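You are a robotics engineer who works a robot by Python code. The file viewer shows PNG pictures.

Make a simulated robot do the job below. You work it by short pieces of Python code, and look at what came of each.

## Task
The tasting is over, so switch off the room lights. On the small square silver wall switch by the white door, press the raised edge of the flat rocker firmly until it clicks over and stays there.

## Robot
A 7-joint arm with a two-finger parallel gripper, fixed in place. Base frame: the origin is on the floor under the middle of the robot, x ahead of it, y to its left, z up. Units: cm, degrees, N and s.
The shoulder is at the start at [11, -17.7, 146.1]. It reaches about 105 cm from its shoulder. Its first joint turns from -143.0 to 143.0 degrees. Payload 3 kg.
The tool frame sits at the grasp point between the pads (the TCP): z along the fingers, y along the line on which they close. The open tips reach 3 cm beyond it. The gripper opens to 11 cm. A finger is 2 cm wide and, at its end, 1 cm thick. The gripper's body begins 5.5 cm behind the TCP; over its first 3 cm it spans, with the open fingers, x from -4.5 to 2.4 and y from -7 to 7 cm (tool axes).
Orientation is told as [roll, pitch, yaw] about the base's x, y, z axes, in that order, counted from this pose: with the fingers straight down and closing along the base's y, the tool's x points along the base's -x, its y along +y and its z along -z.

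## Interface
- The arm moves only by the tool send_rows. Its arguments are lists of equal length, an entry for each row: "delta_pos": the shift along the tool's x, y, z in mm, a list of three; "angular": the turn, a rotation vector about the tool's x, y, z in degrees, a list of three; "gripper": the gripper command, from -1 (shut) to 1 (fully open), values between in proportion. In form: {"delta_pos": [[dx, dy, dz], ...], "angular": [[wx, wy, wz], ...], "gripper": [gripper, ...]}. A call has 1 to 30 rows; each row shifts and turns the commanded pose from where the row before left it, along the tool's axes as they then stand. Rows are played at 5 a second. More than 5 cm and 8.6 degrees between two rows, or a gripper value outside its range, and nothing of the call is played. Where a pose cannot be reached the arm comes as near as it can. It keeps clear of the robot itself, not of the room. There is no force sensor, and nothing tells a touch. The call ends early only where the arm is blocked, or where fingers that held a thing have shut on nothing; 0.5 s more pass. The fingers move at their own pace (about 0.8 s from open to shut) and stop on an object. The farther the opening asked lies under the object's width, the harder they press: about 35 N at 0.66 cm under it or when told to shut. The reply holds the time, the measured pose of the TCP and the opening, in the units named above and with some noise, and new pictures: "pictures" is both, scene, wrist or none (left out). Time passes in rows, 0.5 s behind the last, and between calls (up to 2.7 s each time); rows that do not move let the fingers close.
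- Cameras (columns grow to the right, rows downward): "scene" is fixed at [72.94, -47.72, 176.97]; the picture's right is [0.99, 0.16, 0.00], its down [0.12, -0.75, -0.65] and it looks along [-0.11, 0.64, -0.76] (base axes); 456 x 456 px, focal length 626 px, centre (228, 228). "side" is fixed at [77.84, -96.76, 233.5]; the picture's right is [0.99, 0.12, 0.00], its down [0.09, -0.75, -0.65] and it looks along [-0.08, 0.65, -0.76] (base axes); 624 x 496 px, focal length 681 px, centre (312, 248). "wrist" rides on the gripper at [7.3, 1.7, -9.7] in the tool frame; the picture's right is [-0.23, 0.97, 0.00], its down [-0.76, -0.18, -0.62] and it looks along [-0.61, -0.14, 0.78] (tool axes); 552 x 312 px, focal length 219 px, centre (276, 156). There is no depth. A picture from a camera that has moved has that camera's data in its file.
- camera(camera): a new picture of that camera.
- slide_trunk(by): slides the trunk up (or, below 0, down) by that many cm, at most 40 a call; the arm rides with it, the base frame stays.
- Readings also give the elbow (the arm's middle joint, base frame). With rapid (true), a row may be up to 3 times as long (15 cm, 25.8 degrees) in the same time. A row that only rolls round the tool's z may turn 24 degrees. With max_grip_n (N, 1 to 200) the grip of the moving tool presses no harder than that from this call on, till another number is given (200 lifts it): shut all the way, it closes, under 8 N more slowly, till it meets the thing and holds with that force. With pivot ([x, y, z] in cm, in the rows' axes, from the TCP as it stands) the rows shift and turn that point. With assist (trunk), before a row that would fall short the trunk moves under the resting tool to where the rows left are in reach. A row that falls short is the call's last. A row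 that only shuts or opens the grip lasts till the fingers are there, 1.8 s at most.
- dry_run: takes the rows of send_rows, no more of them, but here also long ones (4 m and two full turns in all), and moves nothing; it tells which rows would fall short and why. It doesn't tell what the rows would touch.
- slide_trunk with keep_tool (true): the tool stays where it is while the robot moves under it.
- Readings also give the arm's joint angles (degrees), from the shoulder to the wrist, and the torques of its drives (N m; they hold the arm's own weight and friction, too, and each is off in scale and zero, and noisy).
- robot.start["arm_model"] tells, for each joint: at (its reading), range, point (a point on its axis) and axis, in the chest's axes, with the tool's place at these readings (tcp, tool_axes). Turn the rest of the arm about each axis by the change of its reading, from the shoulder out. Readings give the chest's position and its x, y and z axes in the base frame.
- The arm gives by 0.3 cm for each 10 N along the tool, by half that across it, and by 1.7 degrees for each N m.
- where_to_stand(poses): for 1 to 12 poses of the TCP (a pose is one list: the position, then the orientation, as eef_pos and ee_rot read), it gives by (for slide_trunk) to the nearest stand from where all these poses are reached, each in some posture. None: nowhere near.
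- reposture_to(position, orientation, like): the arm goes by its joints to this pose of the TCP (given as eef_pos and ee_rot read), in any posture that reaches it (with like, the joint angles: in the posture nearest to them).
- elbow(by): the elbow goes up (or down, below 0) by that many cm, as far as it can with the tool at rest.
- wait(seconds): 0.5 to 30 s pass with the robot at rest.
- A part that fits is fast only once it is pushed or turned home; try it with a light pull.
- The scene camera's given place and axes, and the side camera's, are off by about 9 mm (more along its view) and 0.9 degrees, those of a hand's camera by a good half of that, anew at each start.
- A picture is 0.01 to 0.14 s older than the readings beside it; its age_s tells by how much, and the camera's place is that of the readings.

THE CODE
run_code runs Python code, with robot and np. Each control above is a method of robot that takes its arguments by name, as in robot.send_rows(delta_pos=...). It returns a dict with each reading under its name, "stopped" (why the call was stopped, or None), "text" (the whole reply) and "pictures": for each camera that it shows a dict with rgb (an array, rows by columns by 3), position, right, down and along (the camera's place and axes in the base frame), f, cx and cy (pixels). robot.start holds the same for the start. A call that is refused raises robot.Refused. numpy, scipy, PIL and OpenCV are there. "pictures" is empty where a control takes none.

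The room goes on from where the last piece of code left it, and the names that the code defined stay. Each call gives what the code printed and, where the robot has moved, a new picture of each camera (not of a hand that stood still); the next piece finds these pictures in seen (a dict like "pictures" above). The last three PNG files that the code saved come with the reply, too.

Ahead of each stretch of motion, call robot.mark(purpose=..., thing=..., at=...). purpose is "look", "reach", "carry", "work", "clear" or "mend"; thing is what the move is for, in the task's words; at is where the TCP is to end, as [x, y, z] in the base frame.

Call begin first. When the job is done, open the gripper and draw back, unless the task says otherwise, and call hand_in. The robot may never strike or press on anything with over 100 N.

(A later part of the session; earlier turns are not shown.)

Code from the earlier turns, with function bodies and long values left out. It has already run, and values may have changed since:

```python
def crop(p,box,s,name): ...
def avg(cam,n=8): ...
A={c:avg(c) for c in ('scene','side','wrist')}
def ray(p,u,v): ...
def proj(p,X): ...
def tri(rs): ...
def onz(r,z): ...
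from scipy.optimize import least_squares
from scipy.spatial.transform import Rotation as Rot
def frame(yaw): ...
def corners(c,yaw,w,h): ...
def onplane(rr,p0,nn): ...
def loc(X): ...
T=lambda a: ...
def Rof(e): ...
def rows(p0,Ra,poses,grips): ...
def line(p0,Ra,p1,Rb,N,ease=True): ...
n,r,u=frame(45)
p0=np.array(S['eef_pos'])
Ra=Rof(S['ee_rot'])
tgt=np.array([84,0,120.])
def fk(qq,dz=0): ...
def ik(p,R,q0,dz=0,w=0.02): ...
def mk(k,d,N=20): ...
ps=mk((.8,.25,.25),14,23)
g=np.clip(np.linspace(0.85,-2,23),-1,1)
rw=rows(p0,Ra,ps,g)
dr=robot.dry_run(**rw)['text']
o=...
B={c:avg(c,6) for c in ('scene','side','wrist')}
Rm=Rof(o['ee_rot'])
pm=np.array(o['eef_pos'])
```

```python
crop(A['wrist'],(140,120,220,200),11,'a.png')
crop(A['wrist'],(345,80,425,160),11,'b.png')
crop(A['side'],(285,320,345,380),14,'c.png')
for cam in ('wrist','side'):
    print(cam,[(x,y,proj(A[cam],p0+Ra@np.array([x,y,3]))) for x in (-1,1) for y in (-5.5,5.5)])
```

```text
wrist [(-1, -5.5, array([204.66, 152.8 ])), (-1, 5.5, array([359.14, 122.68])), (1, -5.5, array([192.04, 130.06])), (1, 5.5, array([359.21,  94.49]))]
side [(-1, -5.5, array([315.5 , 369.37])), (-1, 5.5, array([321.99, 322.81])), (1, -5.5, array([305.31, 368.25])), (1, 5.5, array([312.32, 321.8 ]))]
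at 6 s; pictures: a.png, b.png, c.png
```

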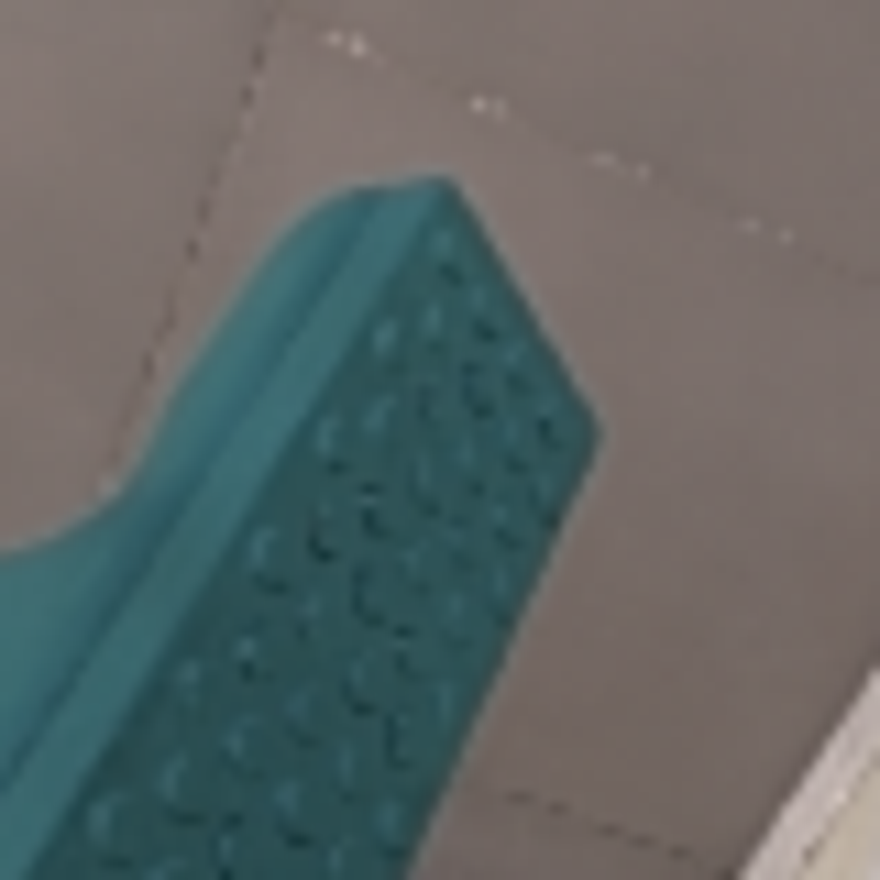

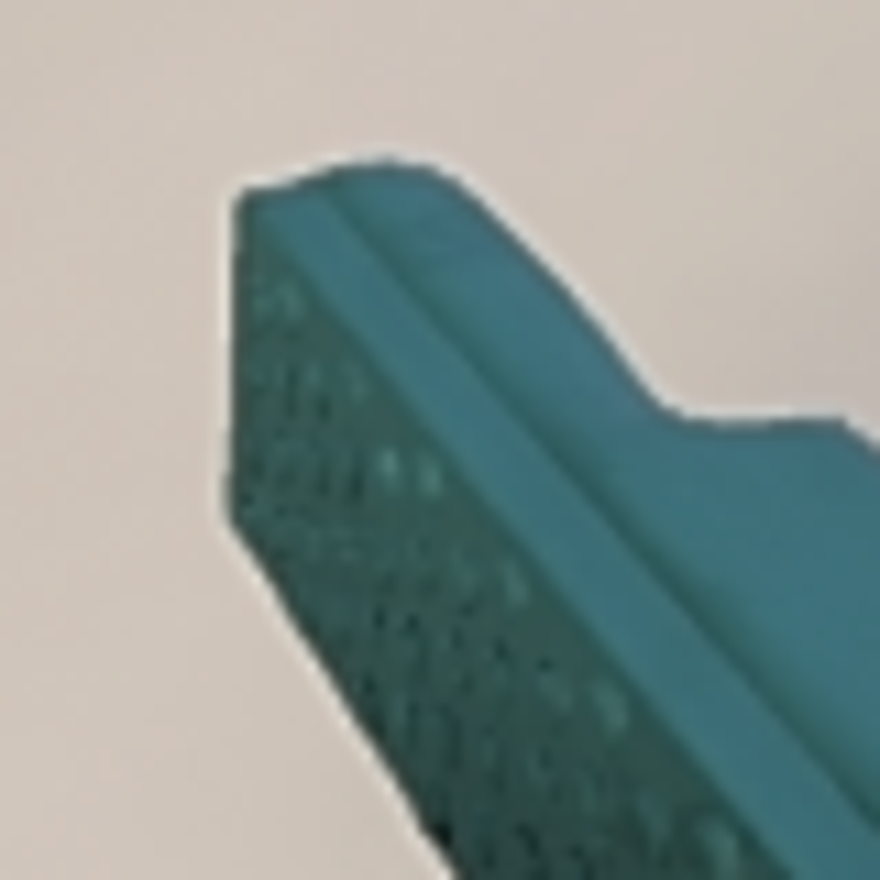

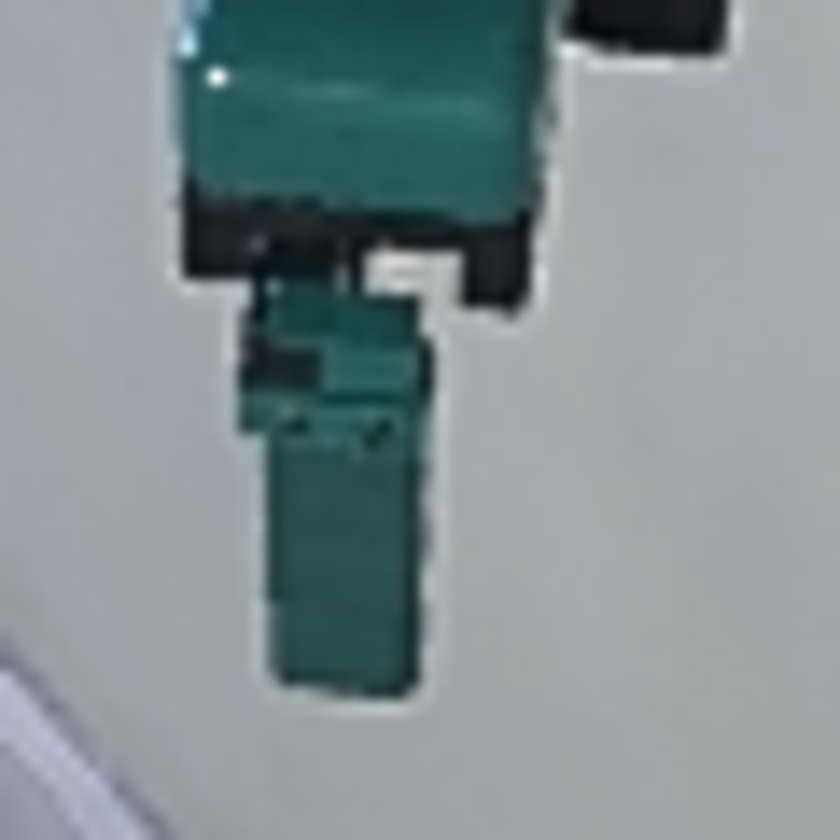

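```python
def adj(p,e):
    C=np.array([p['right'],p['down'],p['along']]).T
    U,_,Vt=np.linalg.svd(C);C=U@Vt
    C2=C@Rot.from_rotvec(e[3:6],degrees=True).as_matrix()
    q=dict(p);q['position']=p['position']+C@e[:3];q['right'],q['down'],q['along']=C2.T;return q
cr=lambda a,o_,s:np.array(a,float)/s+o_
obs=[] # cam, picture, key, px, sigma
for k,a in dict(pTL=(218,132),pTR=(647,515),pBR=(512,850),pBL=(122,479),sL=(205,362),sR=(512,640),rTL=(234,322),rTR=(452,517),rBL=(205,527),rBR=(407,720)).items(): obs.append(('scene',A['scene'],k,cr(a,[340,205],8),.5))
for k,a in dict(pTL=(215,158),pTR=(592,490),pBR=(530,828),pBL=(168,500),sR=(497,622),rBR=(432,705),rBL=(238,530)).items(): obs.append(('side',A['side'],k,cr(a,[370,222],14),.6))
for k,a in dict(pTL=(822,685),pTR=(305,797),pBR=(92,226),pBL=(742,52),sL=(707,426),sR=(277,526),rTL=(682,652),rTR=(393,716),rBR=(276,312),rBL=(603,226)).items(): obs.append(('wrist',B['wrist'],k,cr(a,[195,0],7),.5))
obs+= [('wrist',B['wrist'],(pm,Rm,1,0),cr((509,826),[195,0],7),.7),('scene',B['scene'],(pm,Rm,-1,0),cr((628,285),[250,270],10),.7),('side',B['side'],(pm,Rm,-1,0),cr((515,275),[320,255],14),.7),
 ('wrist',A['wrist'],(p0,Ra,1,-5.5),cr((448,173),[140,120],11),1),('wrist',A['wrist'],(p0,Ra,-1,-5.5),cr((606,430),[140,120],11),1),
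 ('wrist',A['wrist'],(p0,Ra,1,5.5),cr((233,190),[345,80],11),1),('wrist',A['wrist'],(p0,Ra,-1,5.5),cr((226,512),[345,80],11),1),
 ('side',A['side'],(p0,Ra,0,-6.3),cr((342,692),[285,320],14),1.2)]
floor=[('side',(80,141)),('side',(160,236)),('side',(320,426)),('side',(379,494)),('scene',(0,135)),('scene',(52,208)),('scene',(186,396))]
def model(x):
    c=x[18:21];nn,rr,uu=frame(x[21]);s,sw,sh,rw_,zt,ht,zb,hb,L,hw=x[22:32]
    Pm=lambda a,b,h:c+a*rr+b*uu-h*nn
    return dict(pTL=Pm(-s/2,s/2,0),pTR=Pm(s/2,s/2,0),pBR=Pm(s/2,-s/2,0),pBL=Pm(-s/2,-s/2,0),sL=Pm(-sw,0,sh),sR=Pm(sw,0,sh),rTL=Pm(-rw_,zt,ht),rTR=Pm(rw_,zt,ht),rBL=Pm(-rw_,zb,hb),rBR=Pm(rw_,zb,hb)),L,hw
ci=dict(scene=0,side=6,wrist=12)
def res(x,Ls=.3,show=False):
    m,L,hw=model(x);out=[]
    for cam,p,k,px,sg in obs:
        X=m[k] if isinstance(k,str) else k[0]+k[1]@np.array([k[2]*hw,k[3],L])
        e=proj(adj(p,x[ci[cam]:ci[cam]+6]),X)-px; out+=list(e/sg)
        if show: print(cam,k if isinstance(k,str) else k[2:],e)
    out+=list(x[:18]/np.array([.6,.6,1.,.55,.55,.55]*2+[.35,.35,.6,.35,.35,.35]))
    out+=[(L-3)/Ls,(hw-1)/.07]
    return np.array(out)
x0=np.r_[np.zeros(18),84,0,117,45,8.6,3.2,.2,2.2,2.8,1.2,-2.8,.6,3,1]
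for Ls in (.02,1,.3):
    s=least_squares(res,x0,args=(Ls,));x=s.x;sd_=np.sqrt(np.diag(np.linalg.inv(s.jac.T@s.jac)))
    print(Ls,'cost',s.cost,'\n',x[:18],'\n',x[18:],'\n',sd_[18:])
    m,L,hw=model(x);top=(m['rTL']+m['rTR'])/2;print('top edge',top,'from tip',Rm.T@(top-pm)-[0,0,L])
res(x,show=True);
```

```text
0.02 cost 29.725708294207497 
 [-0.04 -0.58  0.36  0.06  0.44 -0.25 -0.02  0.02  0.92 -0.32 -0.01  0.01  0.21 -0.54  1.37 -0.04  0.1  -0.12] 
 [ 84.18  -0.74 119.43  44.74   8.24   3.07   0.16   2.14   2.62   1.16  -2.72   0.48   3.     0.93] 
 [0.09 0.08 0.07 0.44 0.05 0.03 0.05 0.02 0.04 0.05 0.03 0.05 0.02 0.03]
top edge [ 83.35  -1.56 122.05] from tip [-2.01 -0.79  9.51]
1 cost 29.40379867838193 
 [-0.13 -0.53  0.34  0.04  0.4  -0.26  0.   -0.01  1.23 -0.36 -0.05  0.01  0.21 -0.44  1.25 -0.06  0.11 -0.11] 
 [ 84.06  -0.86 119.43  44.76   8.23   3.07   0.16   2.14   2.62   1.16  -2.72   0.48   2.84   0.93] 
 [0.18 0.17 0.07 0.44 0.05 0.03 0.05 0.02 0.04 0.05 0.03 0.05 0.2  0.03]
top edge [ 83.23  -1.68 122.05] from tip [-2.01 -0.79  9.51]
0.3 cost 29.49880220229792 
 [-0.1  -0.54  0.34  0.04  0.41 -0.26 -0.   -0.    1.14 -0.35 -0.04  0.01  0.21 -0.47  1.29 -0.06  0.1  -0.11] 
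 [ 84.09  -0.83 119.43  44.75   8.23   3.07   0.16   2.14   2.62   1.16  -2.72   0.48   2.88   0.93] 
 [0.16 0.15 0.07 0.44 0.05 0.03 0.05 0.02 0.04 0.05 0.03 0.05 0.17 0.03]
top edge [ 83.27  -1.64 122.05] from tip [-2.01 -0.79  9.51]
scene pTL [-0.16 -0.08]
scene pTR [-0.23 -0.69]
scene pBR [-0.33 -0.15]
scene pBL [0.11 0.38]
scene sL [0.51 0.21]
scene sR [0.01 0.25]
scene rTL [0.21 0.  ]
scene rTR [0.13 0.32]
scene rBL [-0.04 -0.1 ]
scene rBR [ 0.16 -0.2 ]
side pTL [0.1  0.06]
side pTR [-0.48 -0.2 ]
side pBR [-0.26 -0.14]
side pBL [0.45 0.13]
side sR [0.27 0.04]
side rBR [-0.45  0.05]
side rBL [0.26 0.47]
wrist pTL [0.27 0.23]
wrist pTR [ 0.27 -0.  ]
wrist pBR [ 0.22 -0.28]
wrist pBL [-0.57 -0.68]
wrist sL [0.51 0.12]
wrist sR [0.46 0.58]
wrist rTL [-0.05  0.12]
wrist rTR [-0.14  0.06]
wrist rBR [-0.32  0.01]
wrist rBL [-0.31  0.1 ]
wrist (1, 0) [ 2.23 -1.89]
scene (-1, 0) [-0.66  0.15]
side (-1, 0) [-0.15 -0.32]
wrist (1, -5.5) [-0.6   1.05]
wrist (-1, -5.5) [-1.2  0.4]
wrist (1, 5.5) [-1.58  1.29]
wrist (-1, 5.5) [-1.58  0.75]
side (0, -6.3) [ 0.93 -0.53]
at 6 s; pictures: none, as the robot has not moved
```

```python
def shift(d,N,g=-1,lin=.3):
    t=np.arange(N+1)/N; s=lin*t+(1-lin)*(1-np.cos(np.pi*t))/2
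    return dict(delta_pos=(np.diff(s)[:,None]*np.array(d)*10).tolist(),angular=[[0,0,0]]*N,gripper=[float(v) for v in np.broadcast_to(g,N)])
d=np.array([-1.4,-0.75,7.0])
print(robot.dry_run(**shift(d+[0,0,5],12))['text'])
robot.mark(purpose='reach',thing='raised edge of the rocker of the wall switch',at=(pm+Rm@d).tolist())
o=robot.send_rows(**shift(d,7));print(o['text'])
C={c:avg(c,6) for c in ('scene','side','wrist')};oC=o
crop(C['wrist'],(165,0,355,170),5,'a.png')
crop(C['scene'],(330,205,440,325),8,'b.png')
crop(C['side'],(360,222,430,292),13,'c.png')
```

```text
every row is in reach
time: 7.4
eef_pos: [79.52, -5.42, 121.49]
ee_rot: [-106.1, -89.8, 151.1]
width: 0.0
joint angles: [30.0, 11.0, -24.7, 22.0, 32.6, -25.3, -57.5]
joint torques: [-0.93, 13.61, -6.29, 3.14, 1.77, 0.51, -0.06]
elbow: [44.29, -16.28, 110.75]
joints allow a turn about the tool's z of: [240.0, -130.0]
trunk travel left (down, up): [-76.8, 12.2]
chest position: [0.15, -0.17, 137.63]
chest axes: [[1.0, 0.0, -0.0019], [0.0, 1.0, 0.0013], [0.0019, -0.0013, 1.0]]
at 7 s; pictures: scene, wrist, side, a.png, b.png, c.png
```

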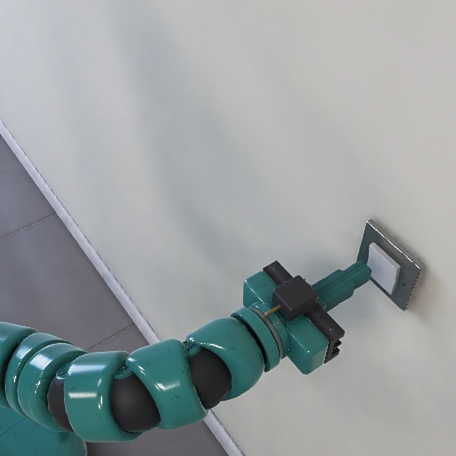

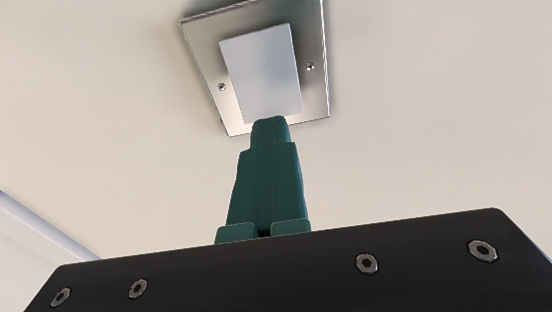

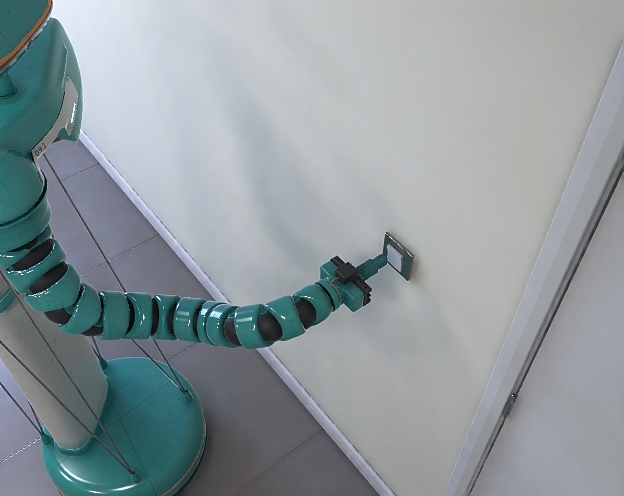

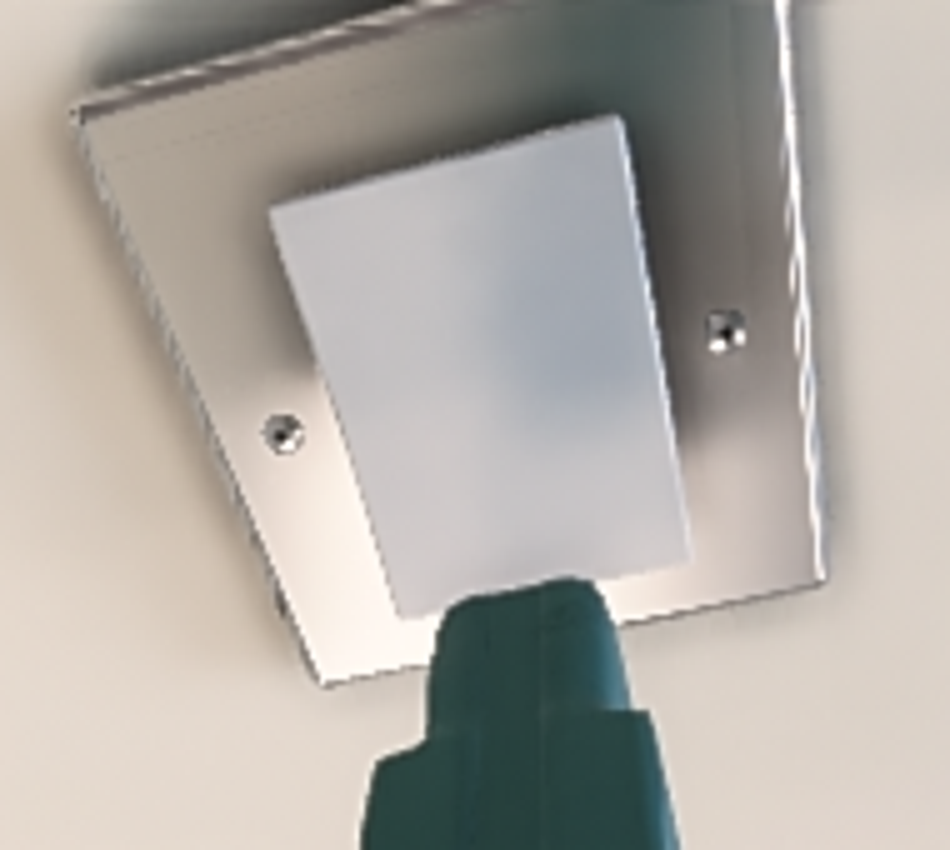

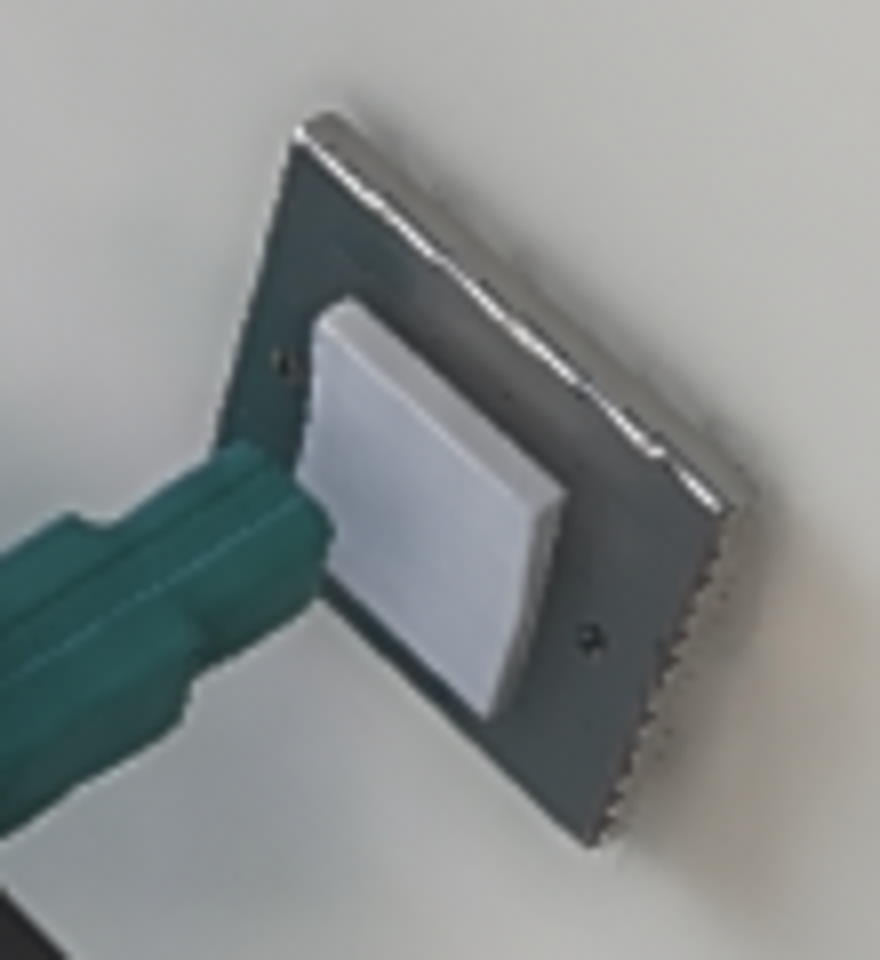

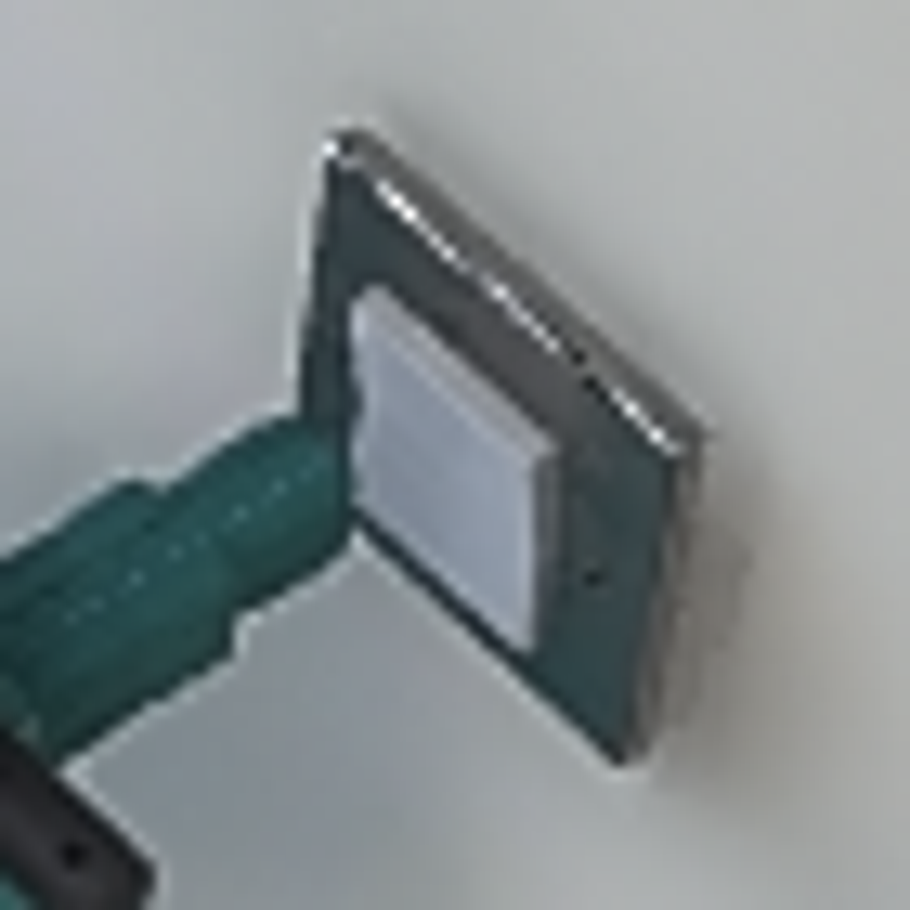

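```python
Rc=Rof(oC['ee_rot']);pc=np.array(oC['eef_pos'])
for k,a in dict(pTL=(826,580),pTR=(323,686),pBR=(74,122),sL=(725,332),sR=(284,434),rTL=(693,560),rTR=(400,620),rBR=(270,214),rBL=(622,119)).items(): obs.append(('wrist',C['wrist'],k,cr(a,[165,0],5),.7))
obs+=[('scene',C['scene'],(pc,Rc,-1,0),cr((288,476),[330,205],8),.7)]
s=least_squares(res,x);x=s.x;print(s.cost,x[:18],x[18:])
m,L,hw=model(x);top=(m['rTL']+m['rTR'])/2;print('top edge',top,'from tip',Rc.T@(top-pc)-[0,0,L])
res(x,show=True);
```

```text
38.69702436364375 [-0.03 -0.38  0.06  0.2   0.35 -0.4  -0.04  0.    0.84 -0.32 -0.02 -0.01  0.12 -0.42  1.24  0.19  0.37  0.09] [ 84.16  -0.7  119.4   44.81   8.26   3.09   0.16   2.15   2.64   1.18  -2.73   0.48   2.89   0.95]
top edge [ 83.32  -1.53 122.04] from tip [-0.54  0.06  2.55]
scene pTL [-0.13 -0.16]
scene pTR [-0.32 -0.85]
scene pBR [-0.41 -0.18]
scene pBL [0.13 0.4 ]
scene sL [0.5  0.14]
scene sR [-0.03  0.18]
scene rTL [ 0.1  -0.15]
scene rTR [0.06 0.23]
scene rBL [-0.09 -0.18]
scene rBR [ 0.16 -0.21]
side pTL [0.1  0.01]
side pTR [-0.42 -0.24]
side pBR [-0.23 -0.14]
side pBL [0.43 0.12]
side sR [0.32 0.03]
side rBR [-0.4   0.06]
side rBL [0.24 0.43]
wrist pTL [ 0.15 -0.01]
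wrist pTR [ 0.37 -0.1 ]
wrist pBR [ 0.52 -0.23]
wrist pBL [-0.66 -0.56]
wrist sL [ 0.5  -0.02]
wrist sR [0.59 0.5 ]
wrist rTL [ 0.08 -0.06]
wrist rTR [-0.05 -0.01]
wrist rBR [-0.16  0.02]
wrist rBL [-0.16  0.07]
wrist (1, 0) [ 2.65 -1.99]
scene (-1, 0) [-1.05  0.19]
side (-1, 0) [-0.34 -0.13]
wrist (1, -5.5) [-0.07  1.2 ]
wrist (-1, -5.5) [-0.53  0.96]
wrist (1, 5.5) [-1.75  1.01]
wrist (-1, 5.5) [-1.72  0.85]
side (0, -6.3) [ 0.79 -0.49]
wrist pTL [-0.02  0.78]
wrist pTR [-0.74  0.08]
wrist pBR [-0.06 -0.73]
wrist sL [0.09 0.03]
wrist sR [-0.01  0.38]
wrist rTL [-0.02 -0.02]
wrist rTR [-0.17  0.23]
wrist rBR [-0.47 -0.19]
wrist rBL [-0.72  0.32]
scene (-1, 0) [1.19 1.35]
at 7 s; pictures: none, as the robot has not moved
```

```python
d=np.array([0,0,3.6])
robot.mark(purpose='work',thing='raised edge of the rocker of the wall switch',at=(pc+Rc@d).tolist())
st=[4,7,7,5,4,3,2.5,2,1.5]
o=robot.send_rows(delta_pos=[[0,0,v] for v in st],angular=[[0,0,0]]*len(st),gripper=[-1]*len(st));print(o['text'])
print(Rc.T@(np.array(o['eef_pos'])-pc))
D={c:avg(c,6) for c in ('scene','side','wrist')};oD=o
crop(D['wrist'],(150,0,370,200),4,'a.png')
crop(D['scene'],(330,205,440,325),8,'b.png')
crop(D['side'],(360,222,430,292),13,'c.png')
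```

```text
time: 9.4
eef_pos: [81.53, -3.21, 121.56]
ee_rot: [-33.9, -89.8, 79.0]
width: 0.0
joint angles: [29.8, 12.5, -24.6, 19.7, 33.1, -22.9, -58.0]
joint torques: [-4.33, 21.43, -10.69, 0.18, 1.77, 4.5, -0.07]
elbow: [46.03, -16.27, 111.78]
joints allow a turn about the tool's z of: [240.0, -120.0]
trunk travel left (down, up): [-76.8, 12.2]
chest position: [-0.09, -0.36, 137.55]
chest axes: [[1.0, -0.0005, -0.0003], [0.0005, 1.0, 0.0023], [0.0003, -0.0023, 1.0]]
[-0.07  0.14  2.98]
at 9 s; pictures: scene, wrist, side, a.png, b.png, c.png
```

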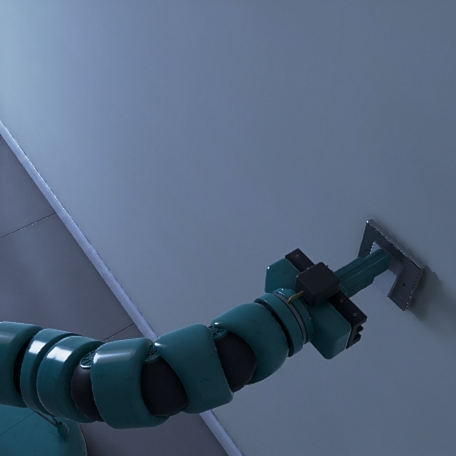

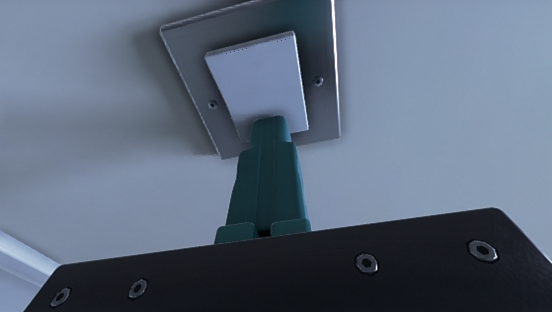

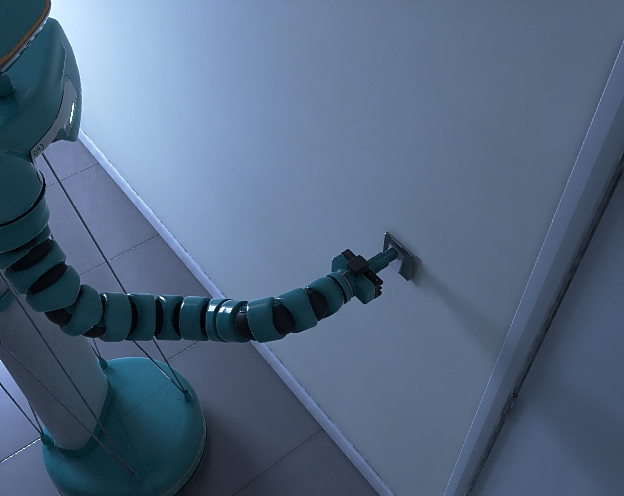

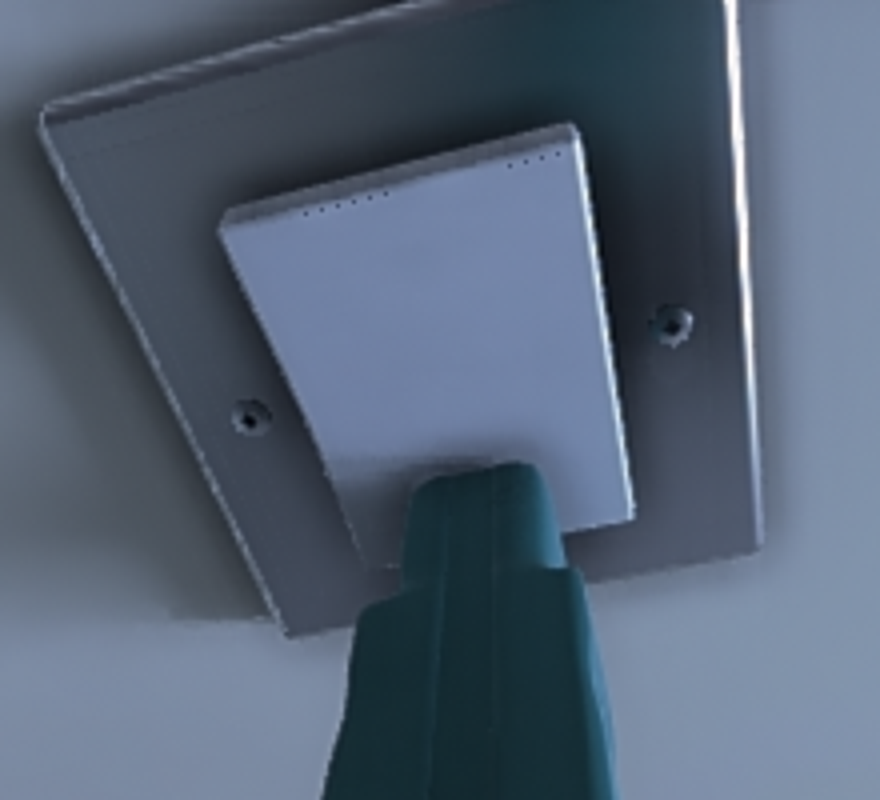

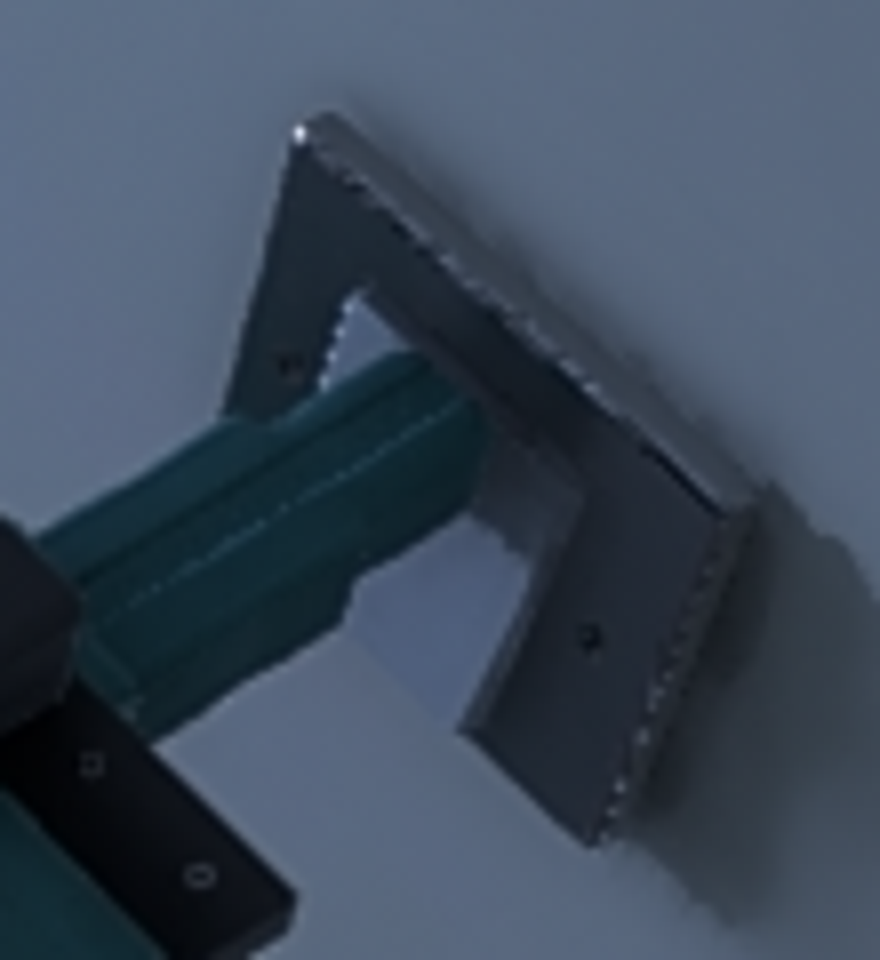

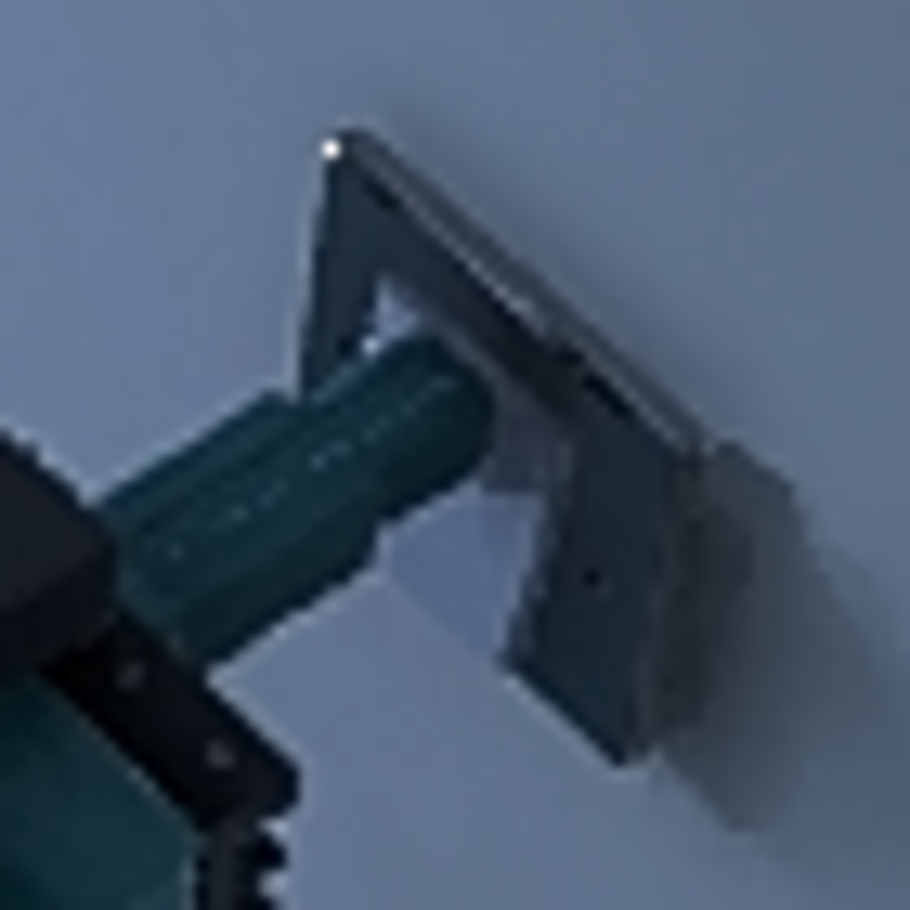

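```python
d=np.array([0,0,-13.])
rw=shift(d,10,g=[-1,-1,-1,-.5,0,.5,1,1,1,1])
dr=robot.dry_run(**rw)['text'];print(dr)
if dr.startswith('every'):
    robot.mark(purpose='clear',thing='wall switch',at=(pc+Rc@(d+[0,0,3.6])).tolist())
    o=robot.send_rows(**rw);print(o['text'])
    E={c:avg(c,6) for c in ('scene',)}
    both=np.hstack([A['scene']['rgb'][205:325,340:440],np.clip(E['scene']['rgb'][205:325,340:440]*1.6,0,255).astype(np.uint8)])
    crop(both,(0,0,200,120),6,'a.png')
```

```text
every row is in reach
time: 11.8
eef_pos: [72.6, -12.02, 121.52]
ee_rot: [-142.2, -89.8, -172.8]
width: 10.99
joint angles: [32.7, 7.7, -24.9, 27.4, 34.7, -31.5, -55.2]
joint torques: [-0.22, 12.58, -5.78, 2.72, 2.09, 0.67, -0.09]
elbow: [40.64, -18.26, 109.36]
joints allow a turn about the tool's z of: [240.0, -130.0]
trunk travel left (down, up): [-76.8, 12.2]
chest position: [0.26, -0.26, 137.61]
chest axes: [[1.0, 0.0, -0.0016], [0.0, 1.0, 0.0015], [0.0016, -0.0015, 1.0]]
at 12 s; pictures: scene, wrist, side, a.png
```

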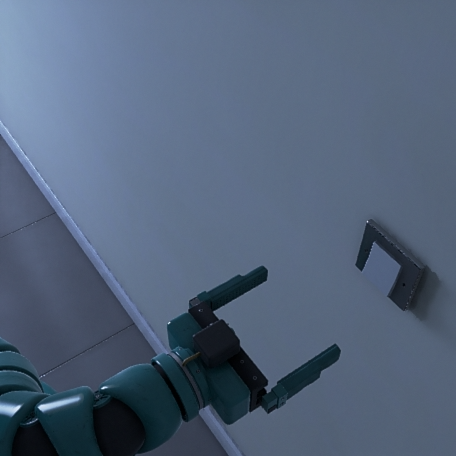

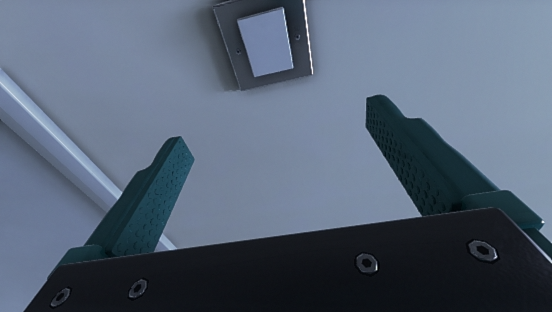

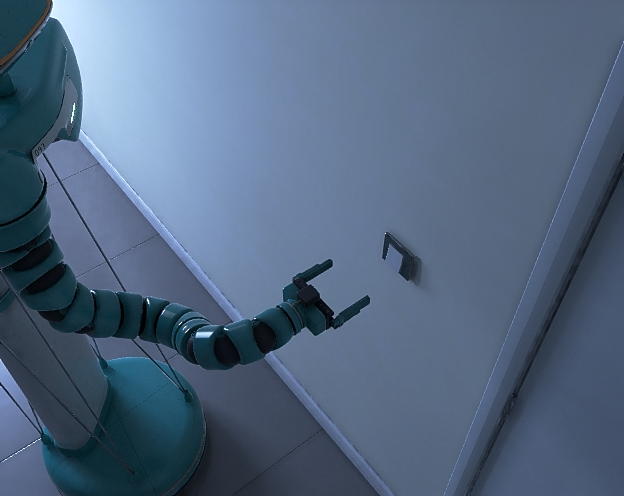

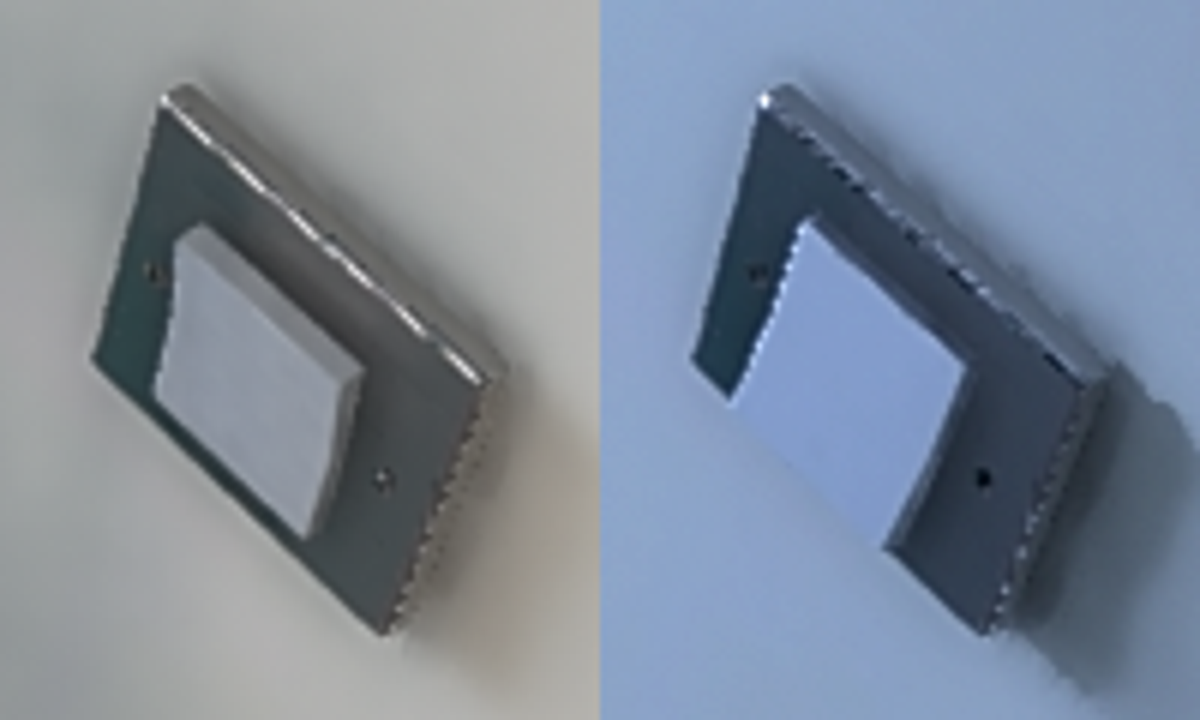

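Request:
hand_in()

```text
Handed in.
```

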